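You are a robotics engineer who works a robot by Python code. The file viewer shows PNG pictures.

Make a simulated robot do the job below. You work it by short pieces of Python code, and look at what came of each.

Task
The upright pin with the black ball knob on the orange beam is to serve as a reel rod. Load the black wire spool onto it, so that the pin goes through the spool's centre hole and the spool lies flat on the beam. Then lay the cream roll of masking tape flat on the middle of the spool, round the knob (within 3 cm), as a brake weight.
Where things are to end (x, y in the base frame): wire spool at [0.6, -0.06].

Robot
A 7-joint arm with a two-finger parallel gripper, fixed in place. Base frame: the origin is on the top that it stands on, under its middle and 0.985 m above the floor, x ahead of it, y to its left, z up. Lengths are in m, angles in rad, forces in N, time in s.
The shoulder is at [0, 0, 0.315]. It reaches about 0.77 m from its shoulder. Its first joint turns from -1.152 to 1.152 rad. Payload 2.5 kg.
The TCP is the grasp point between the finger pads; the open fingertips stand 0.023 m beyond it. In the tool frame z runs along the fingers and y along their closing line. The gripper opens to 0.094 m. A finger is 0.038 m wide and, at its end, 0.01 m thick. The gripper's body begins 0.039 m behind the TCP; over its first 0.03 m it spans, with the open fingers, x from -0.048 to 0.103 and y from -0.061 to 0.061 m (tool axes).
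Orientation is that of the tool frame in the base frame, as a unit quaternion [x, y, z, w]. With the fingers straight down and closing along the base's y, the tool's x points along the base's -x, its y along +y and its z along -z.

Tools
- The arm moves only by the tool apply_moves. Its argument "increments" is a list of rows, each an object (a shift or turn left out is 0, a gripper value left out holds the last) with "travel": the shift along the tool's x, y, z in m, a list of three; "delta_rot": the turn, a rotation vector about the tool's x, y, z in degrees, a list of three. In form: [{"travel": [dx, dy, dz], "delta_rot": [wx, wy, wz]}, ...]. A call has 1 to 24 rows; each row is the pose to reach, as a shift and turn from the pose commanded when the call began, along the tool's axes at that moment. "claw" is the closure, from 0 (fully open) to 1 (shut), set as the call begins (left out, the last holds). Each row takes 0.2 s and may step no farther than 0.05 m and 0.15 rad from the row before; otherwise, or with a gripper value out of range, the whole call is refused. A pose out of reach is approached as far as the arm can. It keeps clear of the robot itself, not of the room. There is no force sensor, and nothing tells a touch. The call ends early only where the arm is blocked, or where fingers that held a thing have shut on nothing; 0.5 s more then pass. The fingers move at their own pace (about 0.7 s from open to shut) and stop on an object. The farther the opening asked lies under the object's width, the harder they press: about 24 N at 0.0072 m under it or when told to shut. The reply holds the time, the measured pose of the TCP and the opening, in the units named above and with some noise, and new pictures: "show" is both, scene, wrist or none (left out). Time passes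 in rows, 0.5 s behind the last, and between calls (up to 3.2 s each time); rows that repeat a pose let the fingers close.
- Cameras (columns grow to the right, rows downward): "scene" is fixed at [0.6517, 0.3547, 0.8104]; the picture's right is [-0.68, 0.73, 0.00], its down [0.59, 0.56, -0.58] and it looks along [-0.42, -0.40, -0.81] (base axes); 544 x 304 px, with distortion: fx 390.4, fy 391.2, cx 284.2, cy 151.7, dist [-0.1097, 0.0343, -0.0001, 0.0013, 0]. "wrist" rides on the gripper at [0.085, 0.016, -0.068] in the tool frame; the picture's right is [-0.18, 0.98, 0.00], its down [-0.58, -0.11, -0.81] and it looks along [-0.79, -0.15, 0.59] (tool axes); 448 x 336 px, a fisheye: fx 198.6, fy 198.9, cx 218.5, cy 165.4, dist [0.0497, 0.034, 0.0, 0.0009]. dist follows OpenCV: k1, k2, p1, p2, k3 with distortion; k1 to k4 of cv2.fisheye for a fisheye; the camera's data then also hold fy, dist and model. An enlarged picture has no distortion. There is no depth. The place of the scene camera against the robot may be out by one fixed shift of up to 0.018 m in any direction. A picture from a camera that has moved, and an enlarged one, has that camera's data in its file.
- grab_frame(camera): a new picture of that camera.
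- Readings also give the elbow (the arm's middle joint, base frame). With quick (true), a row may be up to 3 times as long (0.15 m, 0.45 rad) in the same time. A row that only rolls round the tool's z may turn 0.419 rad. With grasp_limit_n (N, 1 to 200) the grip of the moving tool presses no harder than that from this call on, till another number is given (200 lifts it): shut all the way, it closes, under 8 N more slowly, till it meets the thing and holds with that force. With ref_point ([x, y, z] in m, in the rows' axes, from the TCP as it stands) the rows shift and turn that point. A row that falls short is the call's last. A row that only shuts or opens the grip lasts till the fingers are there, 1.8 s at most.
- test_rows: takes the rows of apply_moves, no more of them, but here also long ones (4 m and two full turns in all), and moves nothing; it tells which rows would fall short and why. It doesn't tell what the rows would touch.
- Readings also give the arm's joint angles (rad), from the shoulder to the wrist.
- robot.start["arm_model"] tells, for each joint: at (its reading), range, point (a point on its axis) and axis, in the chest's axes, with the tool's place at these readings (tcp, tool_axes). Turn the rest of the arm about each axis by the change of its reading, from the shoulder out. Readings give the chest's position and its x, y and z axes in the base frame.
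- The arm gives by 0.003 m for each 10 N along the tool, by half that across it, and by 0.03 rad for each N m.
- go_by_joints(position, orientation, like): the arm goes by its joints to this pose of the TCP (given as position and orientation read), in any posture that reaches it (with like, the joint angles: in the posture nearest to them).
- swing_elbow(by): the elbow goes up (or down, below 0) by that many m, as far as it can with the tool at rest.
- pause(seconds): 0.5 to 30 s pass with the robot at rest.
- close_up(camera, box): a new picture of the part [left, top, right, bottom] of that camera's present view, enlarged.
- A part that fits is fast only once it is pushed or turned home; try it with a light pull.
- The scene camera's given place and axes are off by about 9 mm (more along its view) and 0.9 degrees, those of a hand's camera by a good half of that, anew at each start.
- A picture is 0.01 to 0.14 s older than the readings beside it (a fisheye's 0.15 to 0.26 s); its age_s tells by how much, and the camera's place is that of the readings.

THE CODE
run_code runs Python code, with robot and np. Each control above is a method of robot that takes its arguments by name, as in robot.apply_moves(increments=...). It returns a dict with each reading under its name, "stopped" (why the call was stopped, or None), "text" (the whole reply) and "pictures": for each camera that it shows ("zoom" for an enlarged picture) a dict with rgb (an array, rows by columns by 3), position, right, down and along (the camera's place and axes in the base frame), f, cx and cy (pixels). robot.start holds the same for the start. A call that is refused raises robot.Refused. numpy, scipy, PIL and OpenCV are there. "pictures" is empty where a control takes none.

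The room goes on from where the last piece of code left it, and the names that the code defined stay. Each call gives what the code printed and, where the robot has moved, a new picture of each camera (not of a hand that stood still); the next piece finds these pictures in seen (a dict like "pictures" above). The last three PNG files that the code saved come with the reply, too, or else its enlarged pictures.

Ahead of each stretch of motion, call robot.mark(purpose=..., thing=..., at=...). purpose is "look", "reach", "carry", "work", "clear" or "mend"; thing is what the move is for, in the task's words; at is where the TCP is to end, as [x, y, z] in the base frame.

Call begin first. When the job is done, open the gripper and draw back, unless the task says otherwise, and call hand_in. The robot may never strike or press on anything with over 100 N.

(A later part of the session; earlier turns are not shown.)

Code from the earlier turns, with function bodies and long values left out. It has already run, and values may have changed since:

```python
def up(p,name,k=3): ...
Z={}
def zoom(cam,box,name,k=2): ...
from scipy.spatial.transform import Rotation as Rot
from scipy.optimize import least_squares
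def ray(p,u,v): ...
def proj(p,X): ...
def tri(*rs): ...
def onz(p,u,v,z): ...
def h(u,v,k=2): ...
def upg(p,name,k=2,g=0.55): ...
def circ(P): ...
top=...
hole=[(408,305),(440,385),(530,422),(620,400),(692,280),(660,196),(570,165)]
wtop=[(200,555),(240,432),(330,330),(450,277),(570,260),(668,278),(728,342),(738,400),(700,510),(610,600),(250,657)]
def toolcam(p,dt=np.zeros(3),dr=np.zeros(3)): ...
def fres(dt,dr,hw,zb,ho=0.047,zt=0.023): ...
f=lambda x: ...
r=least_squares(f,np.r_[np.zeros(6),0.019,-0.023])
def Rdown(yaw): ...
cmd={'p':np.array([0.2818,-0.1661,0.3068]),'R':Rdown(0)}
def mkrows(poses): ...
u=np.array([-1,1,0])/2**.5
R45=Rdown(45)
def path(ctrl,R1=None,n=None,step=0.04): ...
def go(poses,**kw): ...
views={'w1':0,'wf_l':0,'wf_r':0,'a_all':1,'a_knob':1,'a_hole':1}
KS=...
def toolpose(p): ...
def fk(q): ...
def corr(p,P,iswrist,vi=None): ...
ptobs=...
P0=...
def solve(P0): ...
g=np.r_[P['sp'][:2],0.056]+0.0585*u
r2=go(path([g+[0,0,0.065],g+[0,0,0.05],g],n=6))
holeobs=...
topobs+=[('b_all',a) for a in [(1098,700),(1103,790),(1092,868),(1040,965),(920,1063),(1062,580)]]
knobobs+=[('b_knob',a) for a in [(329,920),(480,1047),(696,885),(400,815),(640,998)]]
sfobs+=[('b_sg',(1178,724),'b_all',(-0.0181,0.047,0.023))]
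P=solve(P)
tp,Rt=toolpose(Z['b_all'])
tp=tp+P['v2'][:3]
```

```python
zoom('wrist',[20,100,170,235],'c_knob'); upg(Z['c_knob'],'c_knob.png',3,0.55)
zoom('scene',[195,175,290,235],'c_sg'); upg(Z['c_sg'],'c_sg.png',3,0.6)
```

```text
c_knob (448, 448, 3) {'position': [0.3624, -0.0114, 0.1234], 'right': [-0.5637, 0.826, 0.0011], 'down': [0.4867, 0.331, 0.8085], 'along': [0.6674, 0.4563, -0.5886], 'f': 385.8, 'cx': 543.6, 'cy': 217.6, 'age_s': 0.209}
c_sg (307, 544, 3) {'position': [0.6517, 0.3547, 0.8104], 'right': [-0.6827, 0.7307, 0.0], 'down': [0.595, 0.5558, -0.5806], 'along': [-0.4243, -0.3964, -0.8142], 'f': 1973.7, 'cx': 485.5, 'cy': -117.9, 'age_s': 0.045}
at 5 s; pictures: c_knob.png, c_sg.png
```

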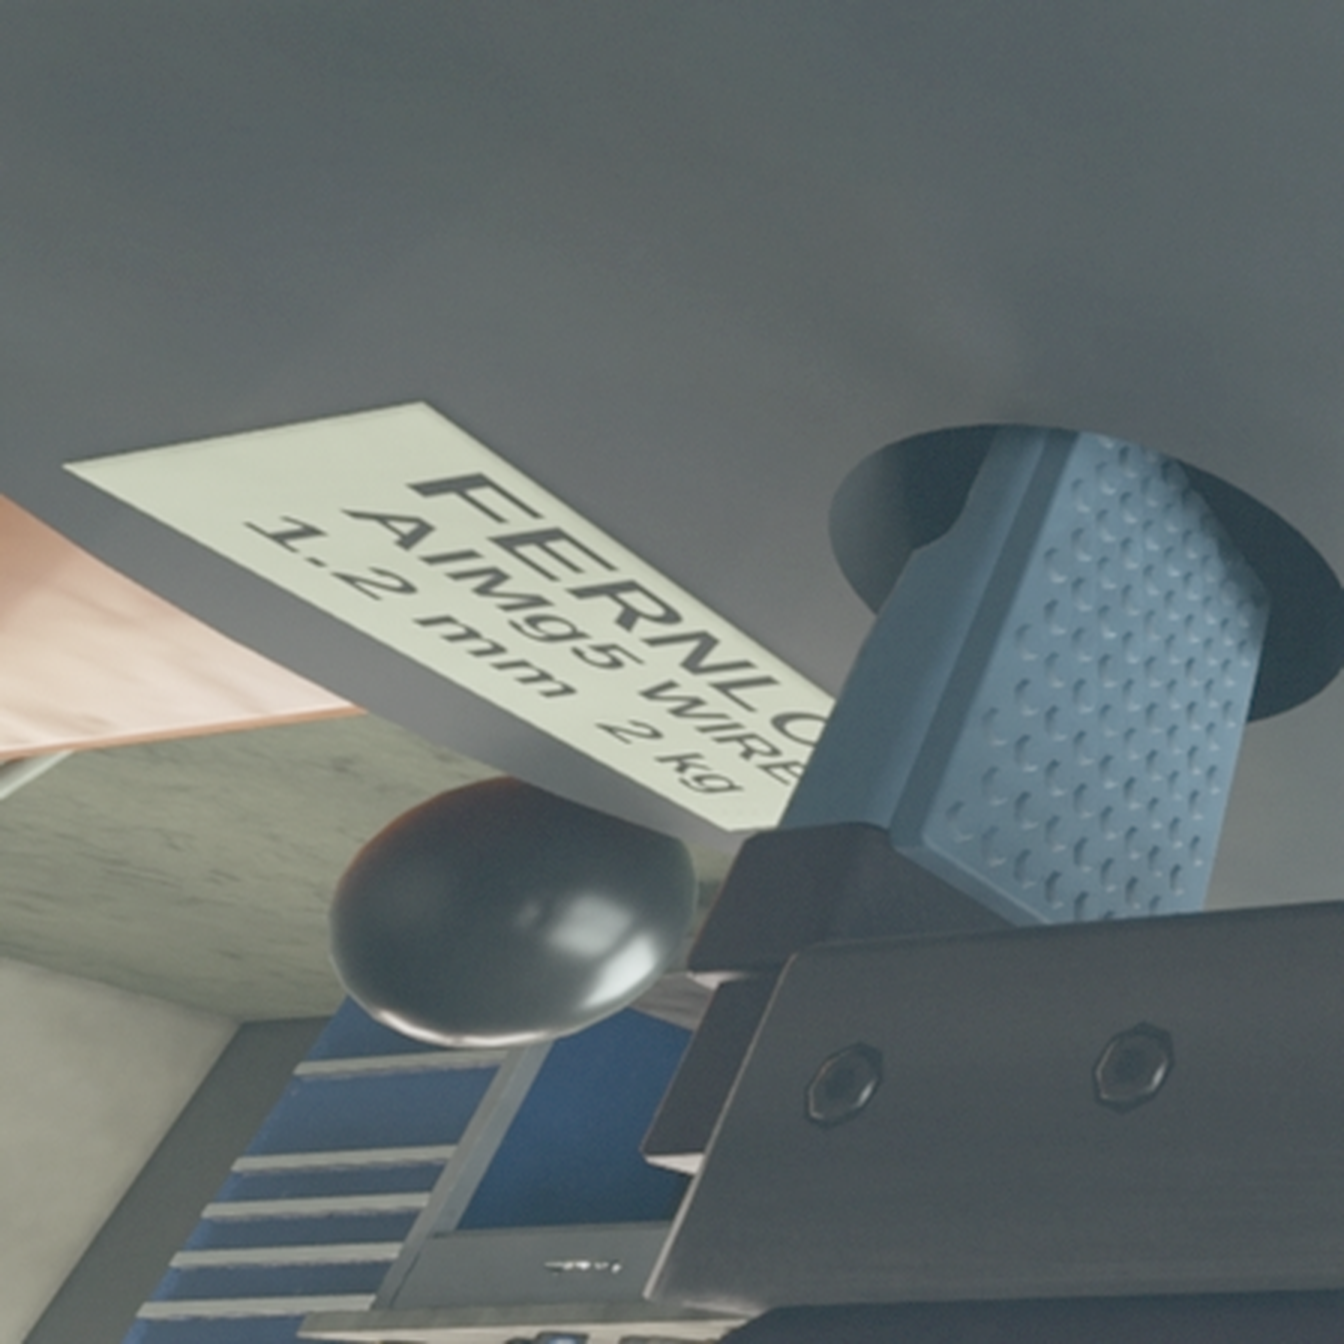

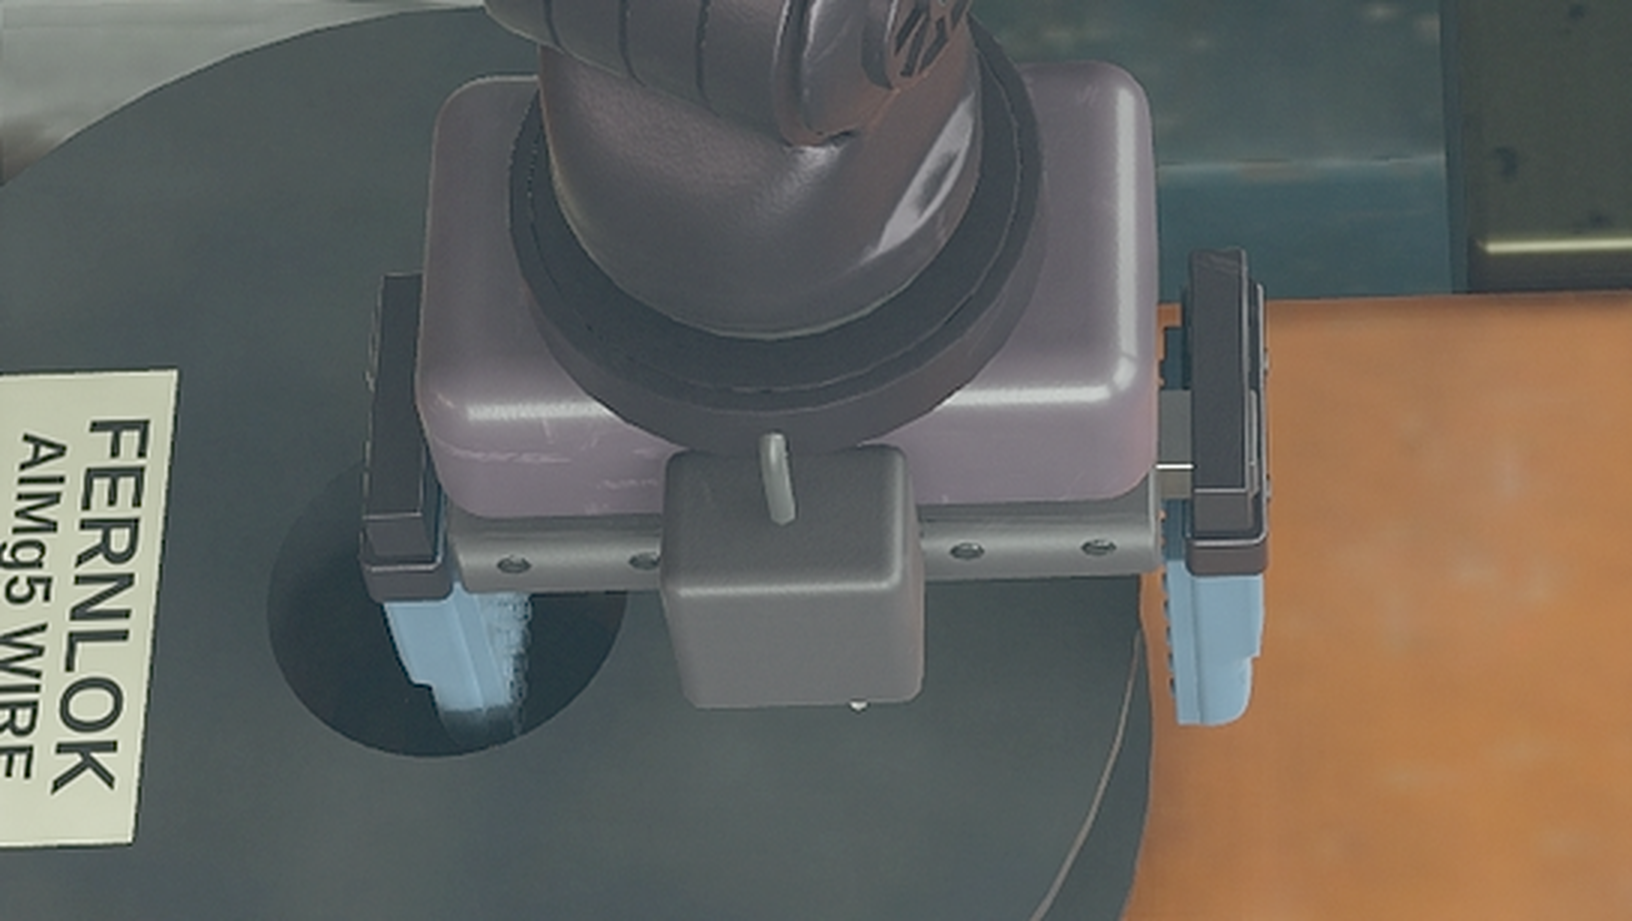

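```python
r3=go([(cmd['p'],cmd['R'])],claw=1.0)
zoom('wrist',[60,20,330,215],'d_all'); upg(Z['d_all'],'d_all.png',3,0.55)
zoom('wrist',[20,100,170,235],'d_knob'); upg(Z['d_knob'],'d_knob.png',3,0.55)
zoom('scene',[195,175,290,235],'d_sg'); upg(Z['d_sg'],'d_sg.png',3,0.6)
print(toolpose(Z['d_all']),fk(r3['joint angles'])[0])
```

```text
t: 5.7
position: [0.4317, 0.0394, 0.056]
orientation: [-0.384, 0.924, 0.001, 0.001]
grip_width: 0.0822
joint angles: [0.056, 0.946, 0.192, 1.672, -0.293, 0.55, -0.48]
elbow: [0.2582, -0.0096, 0.4687]
joints allow a turn about the tool's z of: [4.538, -3.142]
chest position: [0.0003, -0.0006, 0.315]
chest axes: [[1.0, 0.0, 0.0], [0.0, 1.0, 0.0], [0.0, 0.0, 1.0]] 
stopped None cmd [0.4326 0.0399 0.056 ] err [-0.0009 -0.0005  0.    ]
d_all (448, 448, 3) {'position': [0.3625, -0.01, 0.1238], 'right': [-0.5672, 0.8236, 0.0018], 'down': [0.486, 0.3328, 0.8081], 'along': [0.665, 0.4592, -0.589], 'f': 239.7, 'cx': 274.1, 'cy': 312.7, 'age_s': 0.214}
d_knob (448, 448, 3) {'position': [0.3625, -0.01, 0.1238], 'right': [-0.5672, 0.8236, 0.0018], 'down': [0.486, 0.3328, 0.8081], 'along': [0.665, 0.4592, -0.589], 'f': 385.8, 'cx': 543.6, 'cy': 217.6, 'age_s': 0.214}
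d_sg (307, 544, 3) {'position': [0.6517, 0.3547, 0.8104], 'right': [-0.6827, 0.7307, 0.0], 'down': [0.595, 0.5558, -0.5806], 'along': [-0.4243, -0.3964, -0.8142], 'f': 1973.7, 'cx': 485.5, 'cy': -117.9, 'age_s': 0.05}
(array([0.4335, 0.0389, 0.0563]), array([[-0.7062, -0.708 ,  0.0007],
       [-0.708 ,  0.7062,  0.0041],
       [-0.0033,  0.0024, -1.    ]])) [0.4326 0.0393 0.0561]
at 6 s; pictures: scene, wrist, d_all.png, d_knob.png, d_sg.png
```

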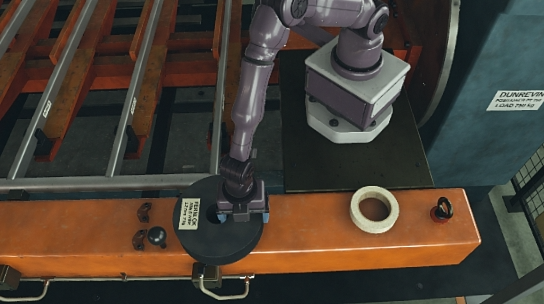

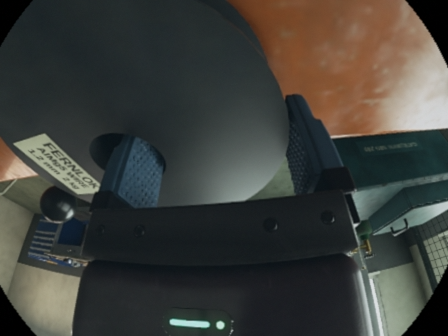

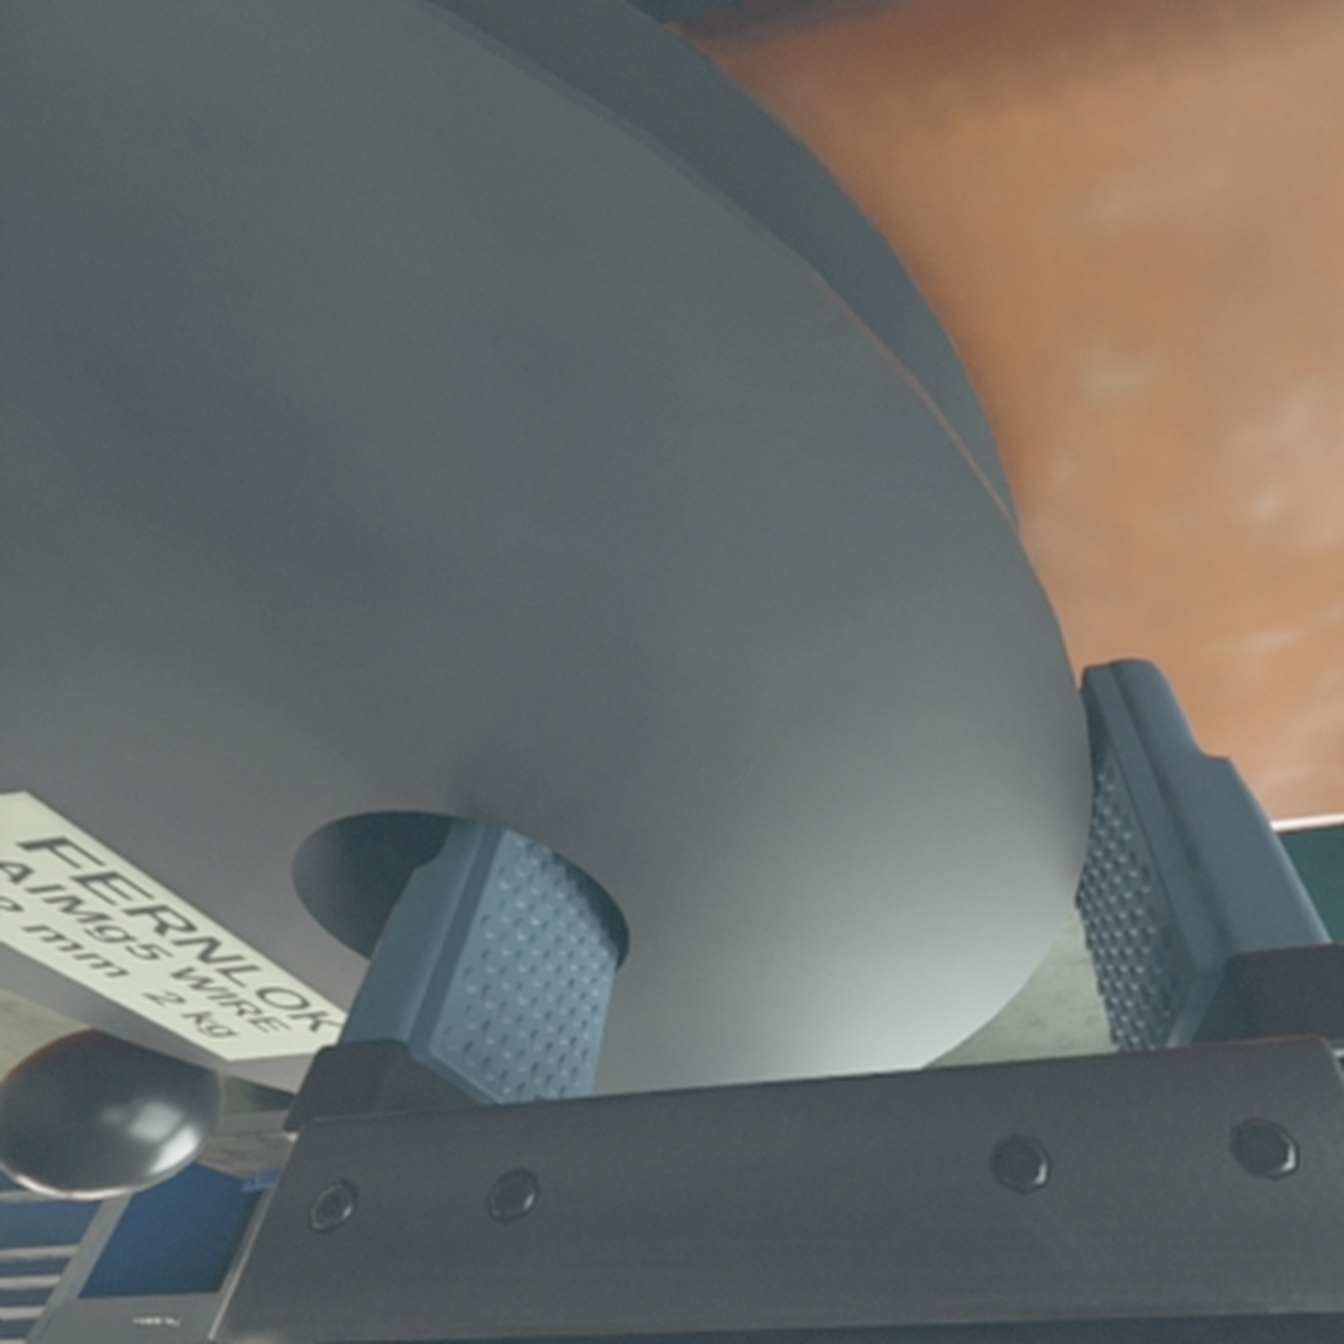

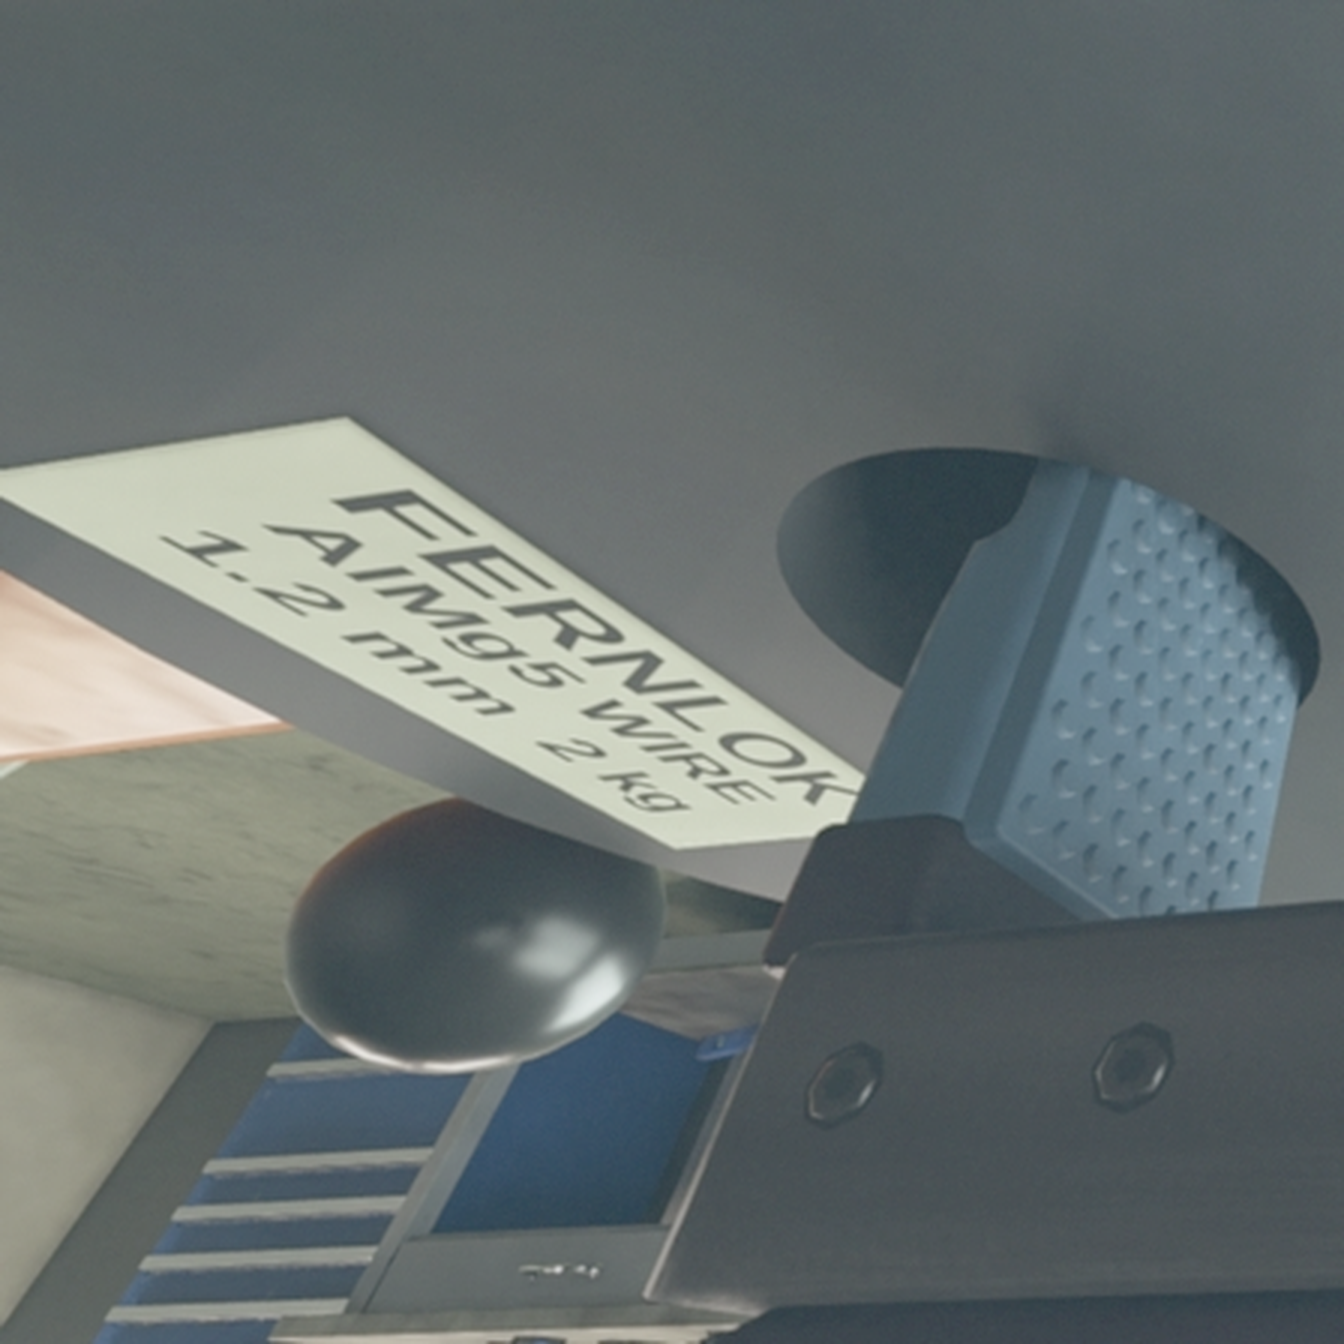

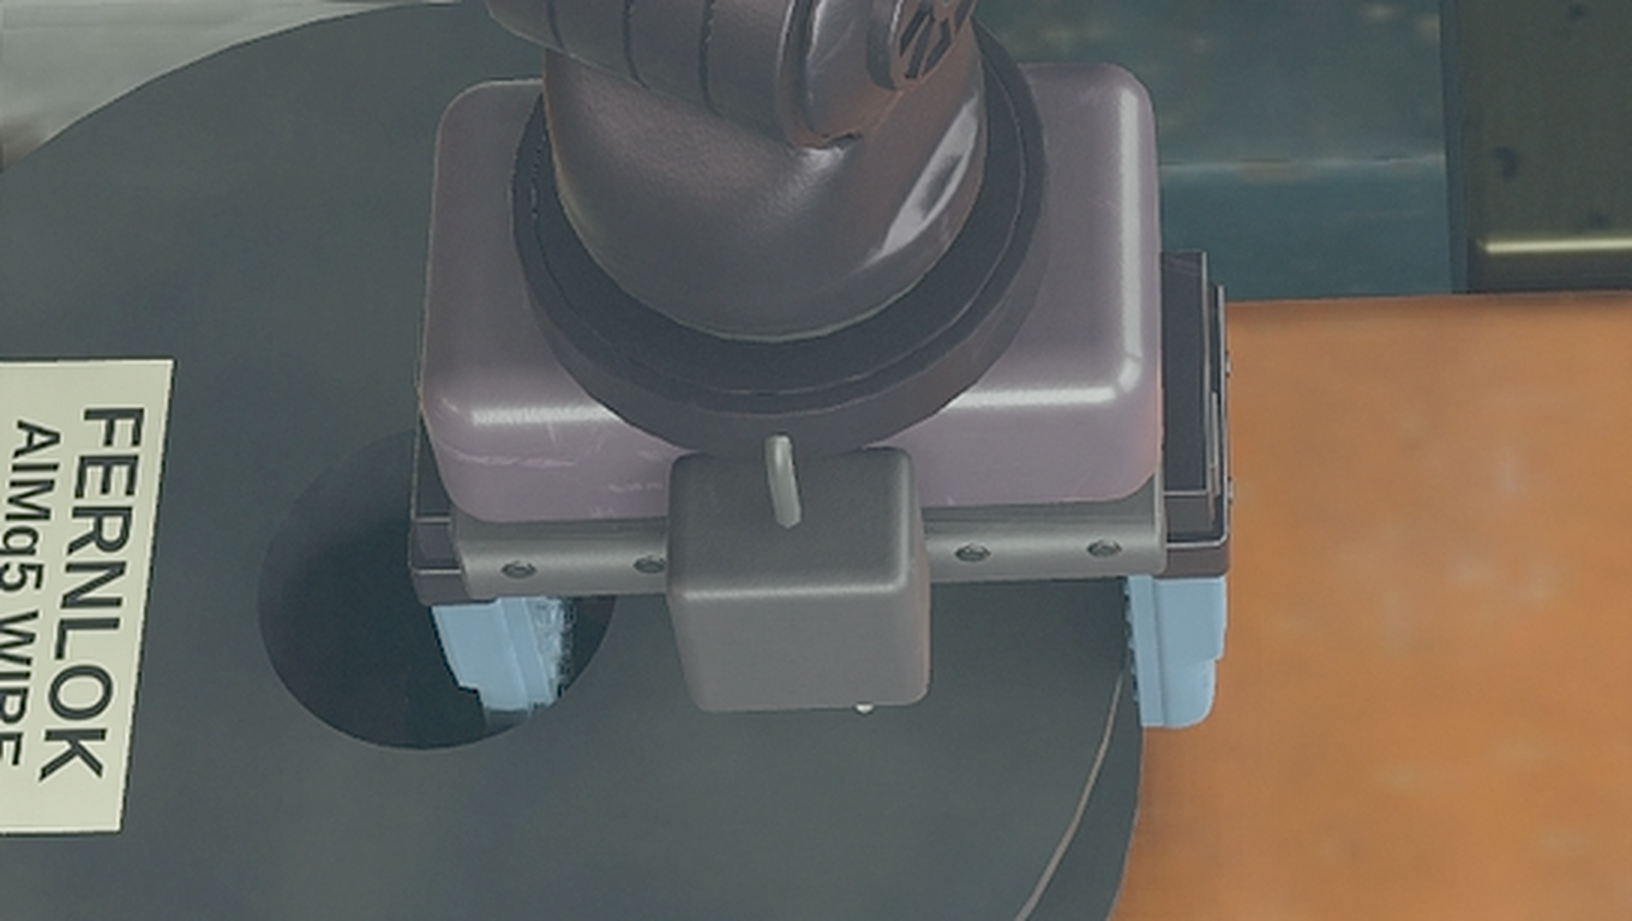

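```python
robot.mark(purpose='carry',thing='black wire spool',at=[0.557,-0.014,0.096])
r4=go(path([g+[0,0,0.022]],n=4))
zoom('wrist',[60,20,330,215],'e_all'); upg(Z['e_all'],'e_all.png',3,0.55)
zoom('wrist',[20,100,170,235],'e_knob'); upg(Z['e_knob'],'e_knob.png',3,0.55)
zoom('scene',[130,165,290,272],'e_sg'); upg(Z['e_sg'],'e_sg.png',3,0.6)
print(toolpose(Z['e_all']),fk(r4['joint angles']))
```

```text
t: 7.1
position: [0.4325, 0.0391, 0.0783]
orientation: [-0.385, 0.923, 0.007, -0.002]
grip_width: 0.0821
joint angles: [0.073, 0.895, 0.215, 1.681, -0.278, 0.606, -0.496]
elbow: [0.2511, -0.0122, 0.481]
joints allow a turn about the tool's z of: [4.363, -3.142]
chest position: [0.0003, -0.0006, 0.315]
chest axes: [[1.0, 0.0, -0.0002], [0.0, 1.0, 0.0], [0.0002, 0.0, 1.0]] 
stopped None cmd [0.4326 0.0399 0.078 ] err [-0.0001 -0.0008  0.0003]
e_all (448, 448, 3) {'position': [0.3623, -0.0098, 0.1465], 'right': [-0.5673, 0.8234, 0.0135], 'down': [0.4929, 0.3264, 0.8065], 'along': [0.6598, 0.4642, -0.591], 'f': 239.7, 'cx': 274.1, 'cy': 312.7, 'age_s': 0.22}
e_knob (448, 448, 3) {'position': [0.3623, -0.0098, 0.1465], 'right': [-0.5673, 0.8234, 0.0135], 'down': [0.4929, 0.3264, 0.8065], 'along': [0.6598, 0.4642, -0.591], 'f': 385.8, 'cx': 543.6, 'cy': 217.6, 'age_s': 0.22}
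e_sg (307, 544, 3) {'position': [0.6517, 0.3547, 0.8104], 'right': [-0.6827, 0.7307, 0.0], 'down': [0.595, 0.5558, -0.5806], 'along': [-0.4243, -0.3964, -0.8142], 'f': 1087.9, 'cx': 485.0, 'cy': -37.1, 'age_s': 0.023}
(array([0.4327, 0.0397, 0.0788]), array([[-0.7061, -0.7081, -0.008 ],
       [-0.7081,  0.706 ,  0.0122],
       [-0.003 ,  0.0143, -0.9999]])) (array([0.4324, 0.0402, 0.0777]), array([[-0.7033, -0.7108, -0.0112],
       [-0.7109,  0.7033,  0.0097],
       [ 0.001 ,  0.0148, -0.9999]]))
at 7 s; pictures: scene, wrist, e_all.png, e_knob.png, e_sg.png
```

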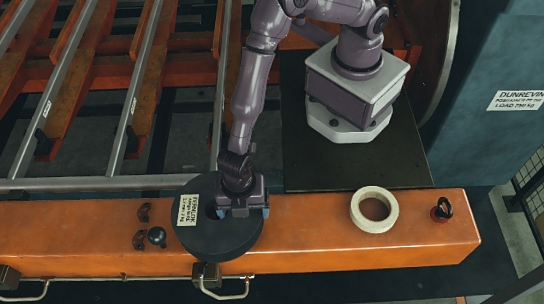

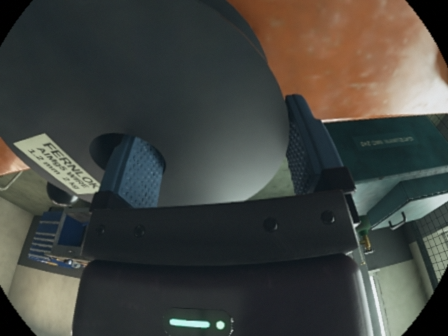

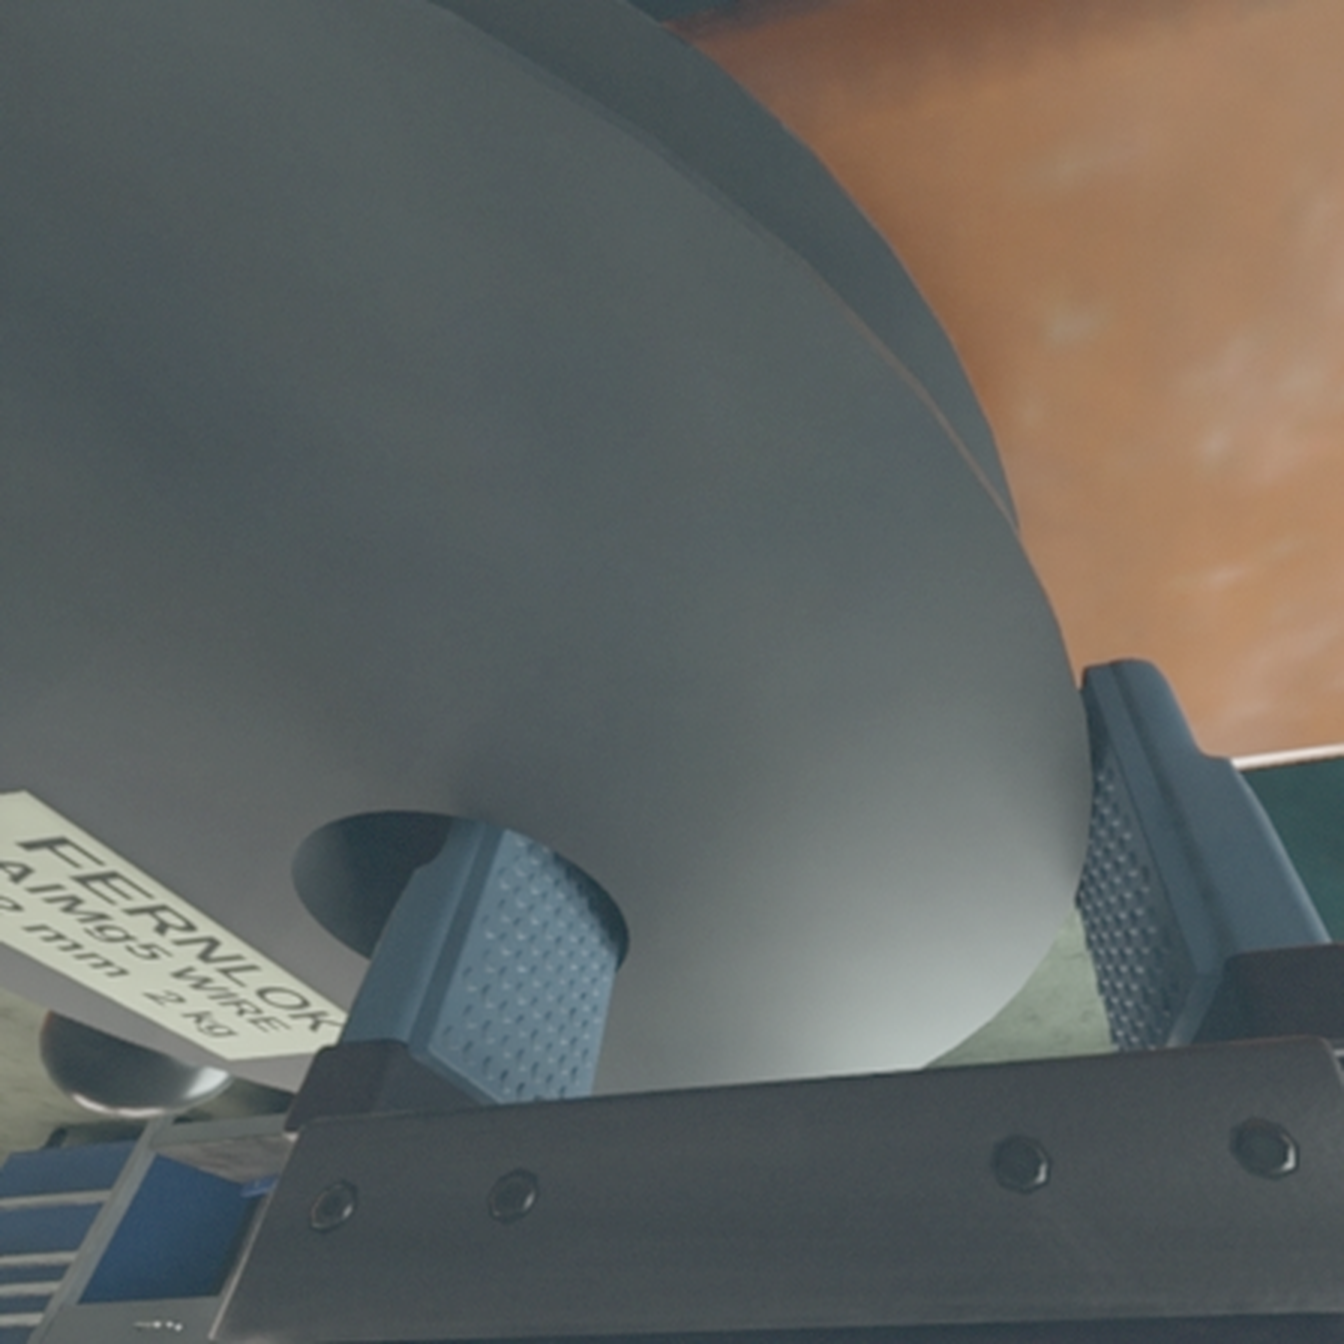

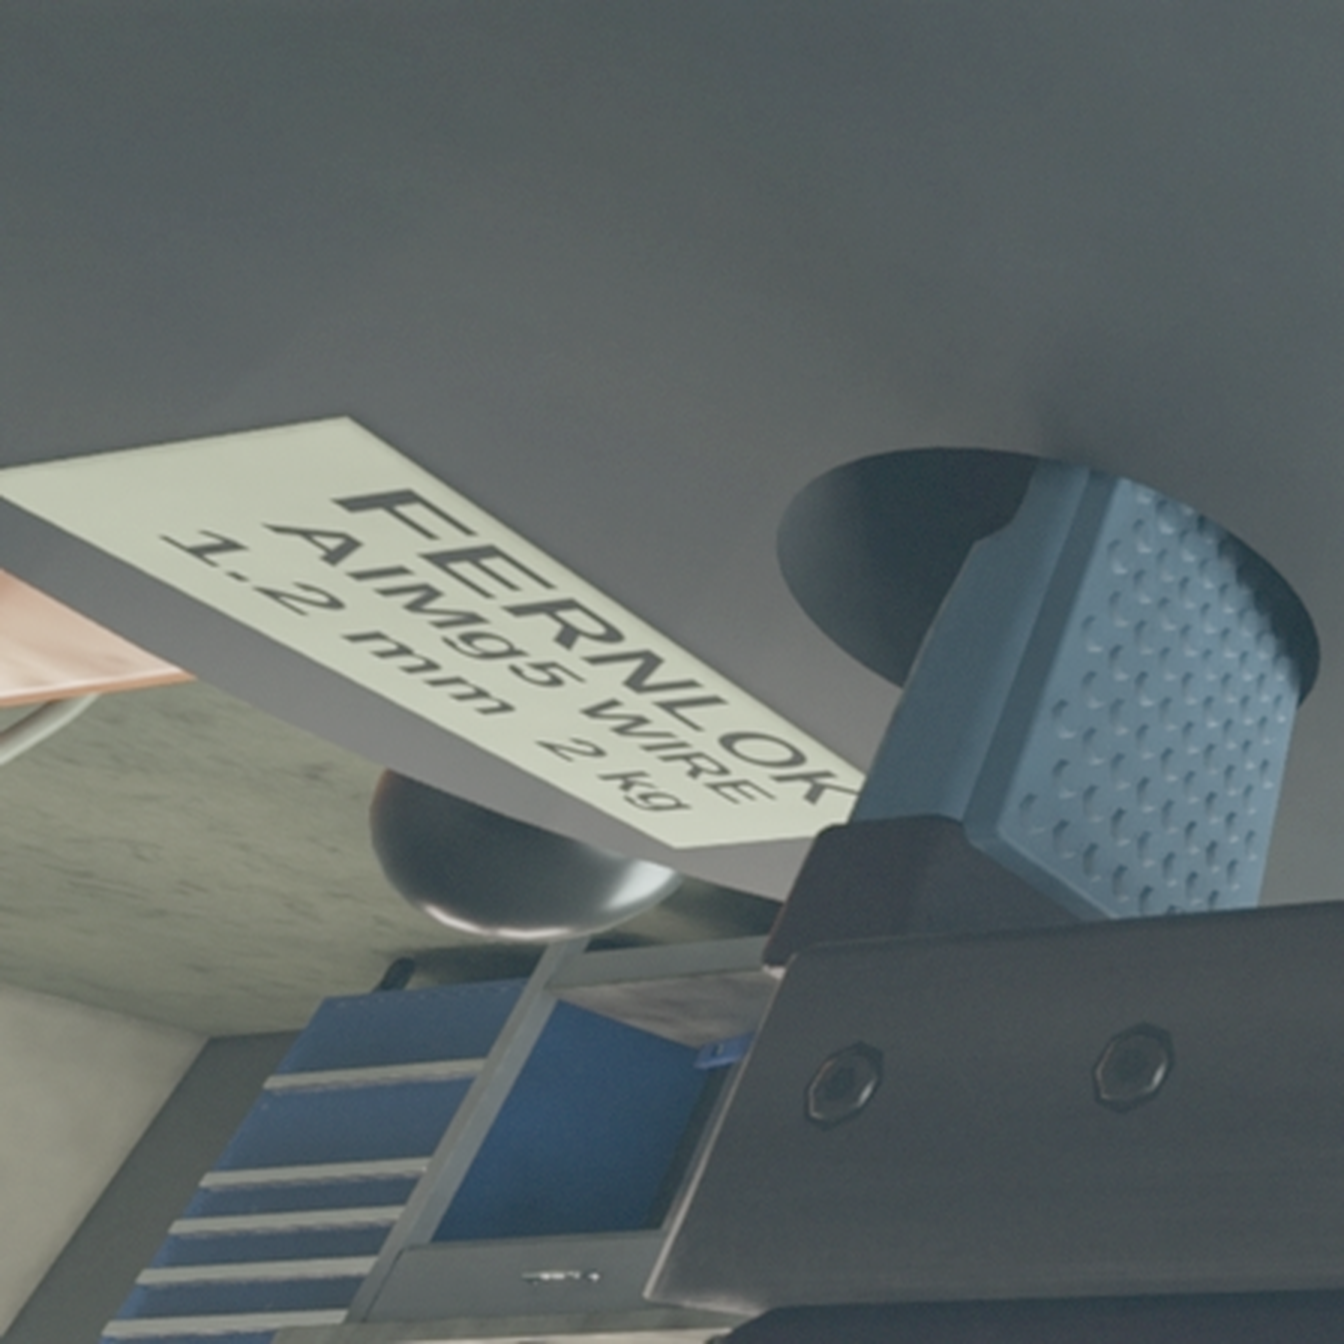

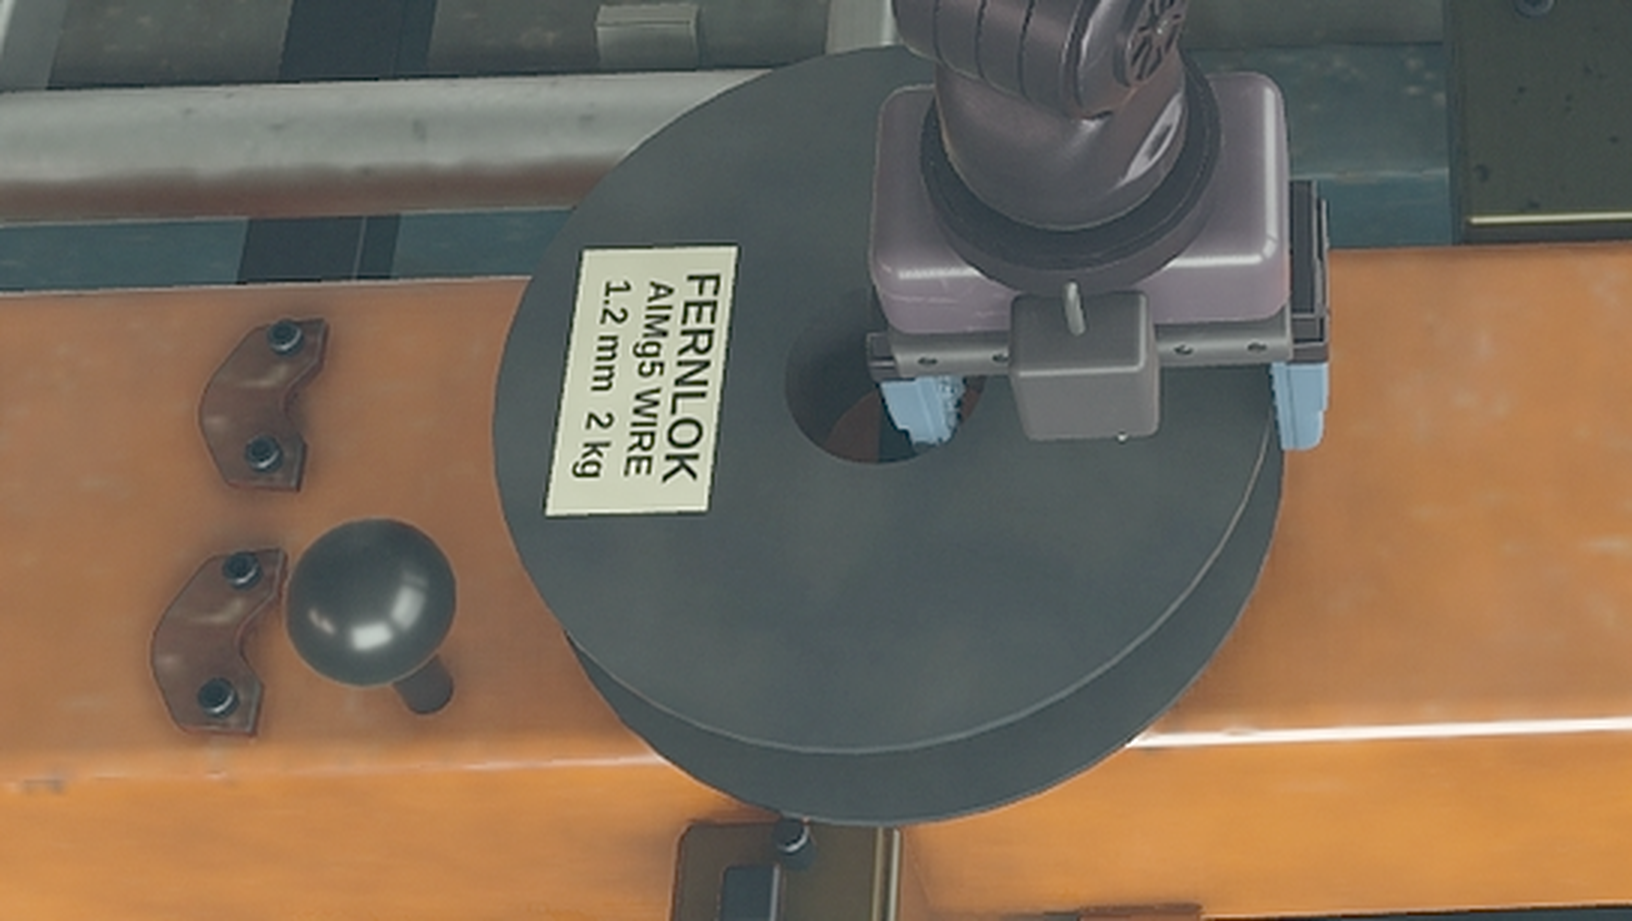

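```python
hp=[(777,543),(810,482),(870,456),(950,447),(1035,457),(1130,480),(1230,530),(1295,595),(1320,660),(1300,705),(895,686),(820,626)]
C=toolcam(Z['e_knob'],P['wt'],P['wr'])
rp=[(1060,630),(1085,710),(1091,800),(1079,890),(1030,975),(925,1067)]
C2=toolcam(Z['e_all'],P['wt'],P['wr'])
for z in (0.006,0.008,0.010):
    print(z,circ([onz(C,*h(*a,3),z) for a in hp]),circ([onz(C2,*h(*a,3),z) for a in rp]+[onz(C,*h(*a,3),z) for a in [(0,570),(193,678),(385,770),(680,872)]]))
hc=np.array([0.0,-0.0587,0.008])
kn=P['kn'][:3].copy()
tgt=np.r_[kn[:2],0.145]+(0.0587+0.0005)*u
p_=cmd['p']
pp=path([p_+[0,0,0.10],p_+[0,0,0.11],p_+[0,0,0.09],tgt+[0,0,0.03],tgt],n=14)
for p,_ in pp:
    c=p+cmd['R']@hc
    print(p,'gap',round(np.linalg.norm(c[:2]-kn[:2])-0.1,4),'clear',round(np.hypot(max(0,np.linalg.norm(c[:2]-kn[:2])-0.1),max(0,c[2]-0.055-0.052))-0.0205,4))
```

```text
0.006 (array([ 0.0006, -0.0575]), 0.0252, 0.00015) (array([ 0.0015, -0.0577]), 0.0977, 0.00045)
0.008 (array([-0.0017, -0.0596]), 0.0259, 0.00016) (array([-0.0008, -0.0598]), 0.1004, 0.00046)
0.01 (array([-0.0039, -0.0617]), 0.0266, 0.00016) (array([-0.003 , -0.0619]), 0.1032, 0.00047)
[0.4326 0.0399 0.0814] gap 0.0384 clear 0.0179
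[0.4326 0.0399 0.0908] gap 0.0384 clear 0.0179
[0.4326 0.0399 0.1052] gap 0.0384 clear 0.0179
[0.4327 0.0399 0.1237] gap 0.0383 clear 0.0188
[0.4334 0.0396 0.1453] gap 0.0376 clear 0.0278
[0.4393 0.037  0.1675] gap 0.0311 clear 0.0405
[0.4605 0.0277 0.1734] gap 0.008 clear 0.0385
[0.4829 0.0178 0.1716] gap -0.0165 clear 0.0361
[0.5042 0.0084 0.1686] gap -0.0398 clear 0.0331
[ 0.5236 -0.0001  0.1649] gap -0.061 clear 0.0294
[ 0.5401 -0.0074  0.1604] gap -0.0789 clear 0.0249
[ 0.5522 -0.0127  0.1548] gap -0.0923 clear 0.0193
[ 0.5583 -0.0154  0.1483] gap -0.0988 clear 0.0128
[ 0.5589 -0.0156  0.145 ] gap -0.0995 clear 0.0095
at 7 s; pictures: none, as the robot has not moved
```

```python
hc=np.array([-0.001,-0.0593,0.0076])
kn=np.array([0.6003,-0.0577,0.0515])
tgt=np.r_[(kn-R45@hc)[:2],0.143]
robot.mark(purpose='carry',thing='black wire spool',at=[float(tgt[0]),float(tgt[1]),0.096])
pp=path([p_+[0,0,0.09],p_+[0,0,0.10],p_+[0,0,0.08],tgt+[0,0,0.025],tgt],n=14)
r5=go(pp)
zoom('wrist',[20,100,170,235],'f_knob'); upg(Z['f_knob'],'f_knob.png',2,0.55)
zoom('scene',[70,165,230,285],'f_sg'); upg(Z['f_sg'],'f_sg.png',3,0.6)
zoom('scene',[105,200,165,245],'f_sh'); upg(Z['f_sh'],'f_sh.png',3,0.5)
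print(toolpose(Z['f_knob']),fk(r5['joint angles']))
```

```text
t: 10.9
position: [0.5575, -0.0156, 0.1443]
orientation: [-0.385, 0.923, 0.001, -0.002]
grip_width: 0.0821
joint angles: [0.138, 1.107, 0.237, 0.951, -0.237, 1.108, -0.71]
elbow: [0.2752, -0.0322, 0.4262]
joints allow a turn about the tool's z of: [4.014, -2.443]
chest position: [0.0003, -0.0006, 0.315]
chest axes: [[1.0, 0.0, -0.0002], [0.0, 1.0, 0.0], [0.0002, 0.0, 1.0]] 
stopped None cmd [ 0.5577 -0.0165  0.143 ] err [-0.0002  0.0009  0.0013]
f_knob (448, 448, 3) {'position': [0.4867, -0.0662, 0.2121], 'right': [-0.5664, 0.8241, 0.0013], 'down': [0.4888, 0.3347, 0.8056], 'along': [0.6635, 0.4569, -0.5924], 'f': 385.8, 'cx': 543.6, 'cy': 217.6, 'age_s': 0.204}
f_sg (307, 544, 3) {'position': [0.6517, 0.3547, 0.8104], 'right': [-0.6827, 0.7307, 0.0], 'down': [0.595, 0.5558, -0.5806], 'along': [-0.4243, -0.3964, -0.8142], 'f': 952.2, 'cx': 611.9, 'cy': -32.5, 'age_s': 0.04}
f_sh (307, 544, 3) {'position': [0.6517, 0.3547, 0.8104], 'right': [-0.6827, 0.7307, 0.0], 'down': [0.595, 0.5558, -0.5806], 'along': [-0.4243, -0.3964, -0.8142], 'f': 2544.6, 'cx': 1268.0, 'cy': -318.5, 'age_s': 0.04}
(array([ 0.5576, -0.0175,  0.1443]), array([[-0.7069, -0.7073, -0.0025],
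       [-0.7073,  0.7069,  0.0012],
       [ 0.0009,  0.0027, -1.    ]])) (array([ 0.5581, -0.0169,  0.1439]), array([[-0.7059, -0.7083, -0.0015],
       [-0.7084,  0.7059, -0.    ],
       [ 0.001 ,  0.001 , -1.    ]]))
at 11 s; pictures: scene, wrist, f_knob.png, f_sg.png, f_sh.png
```

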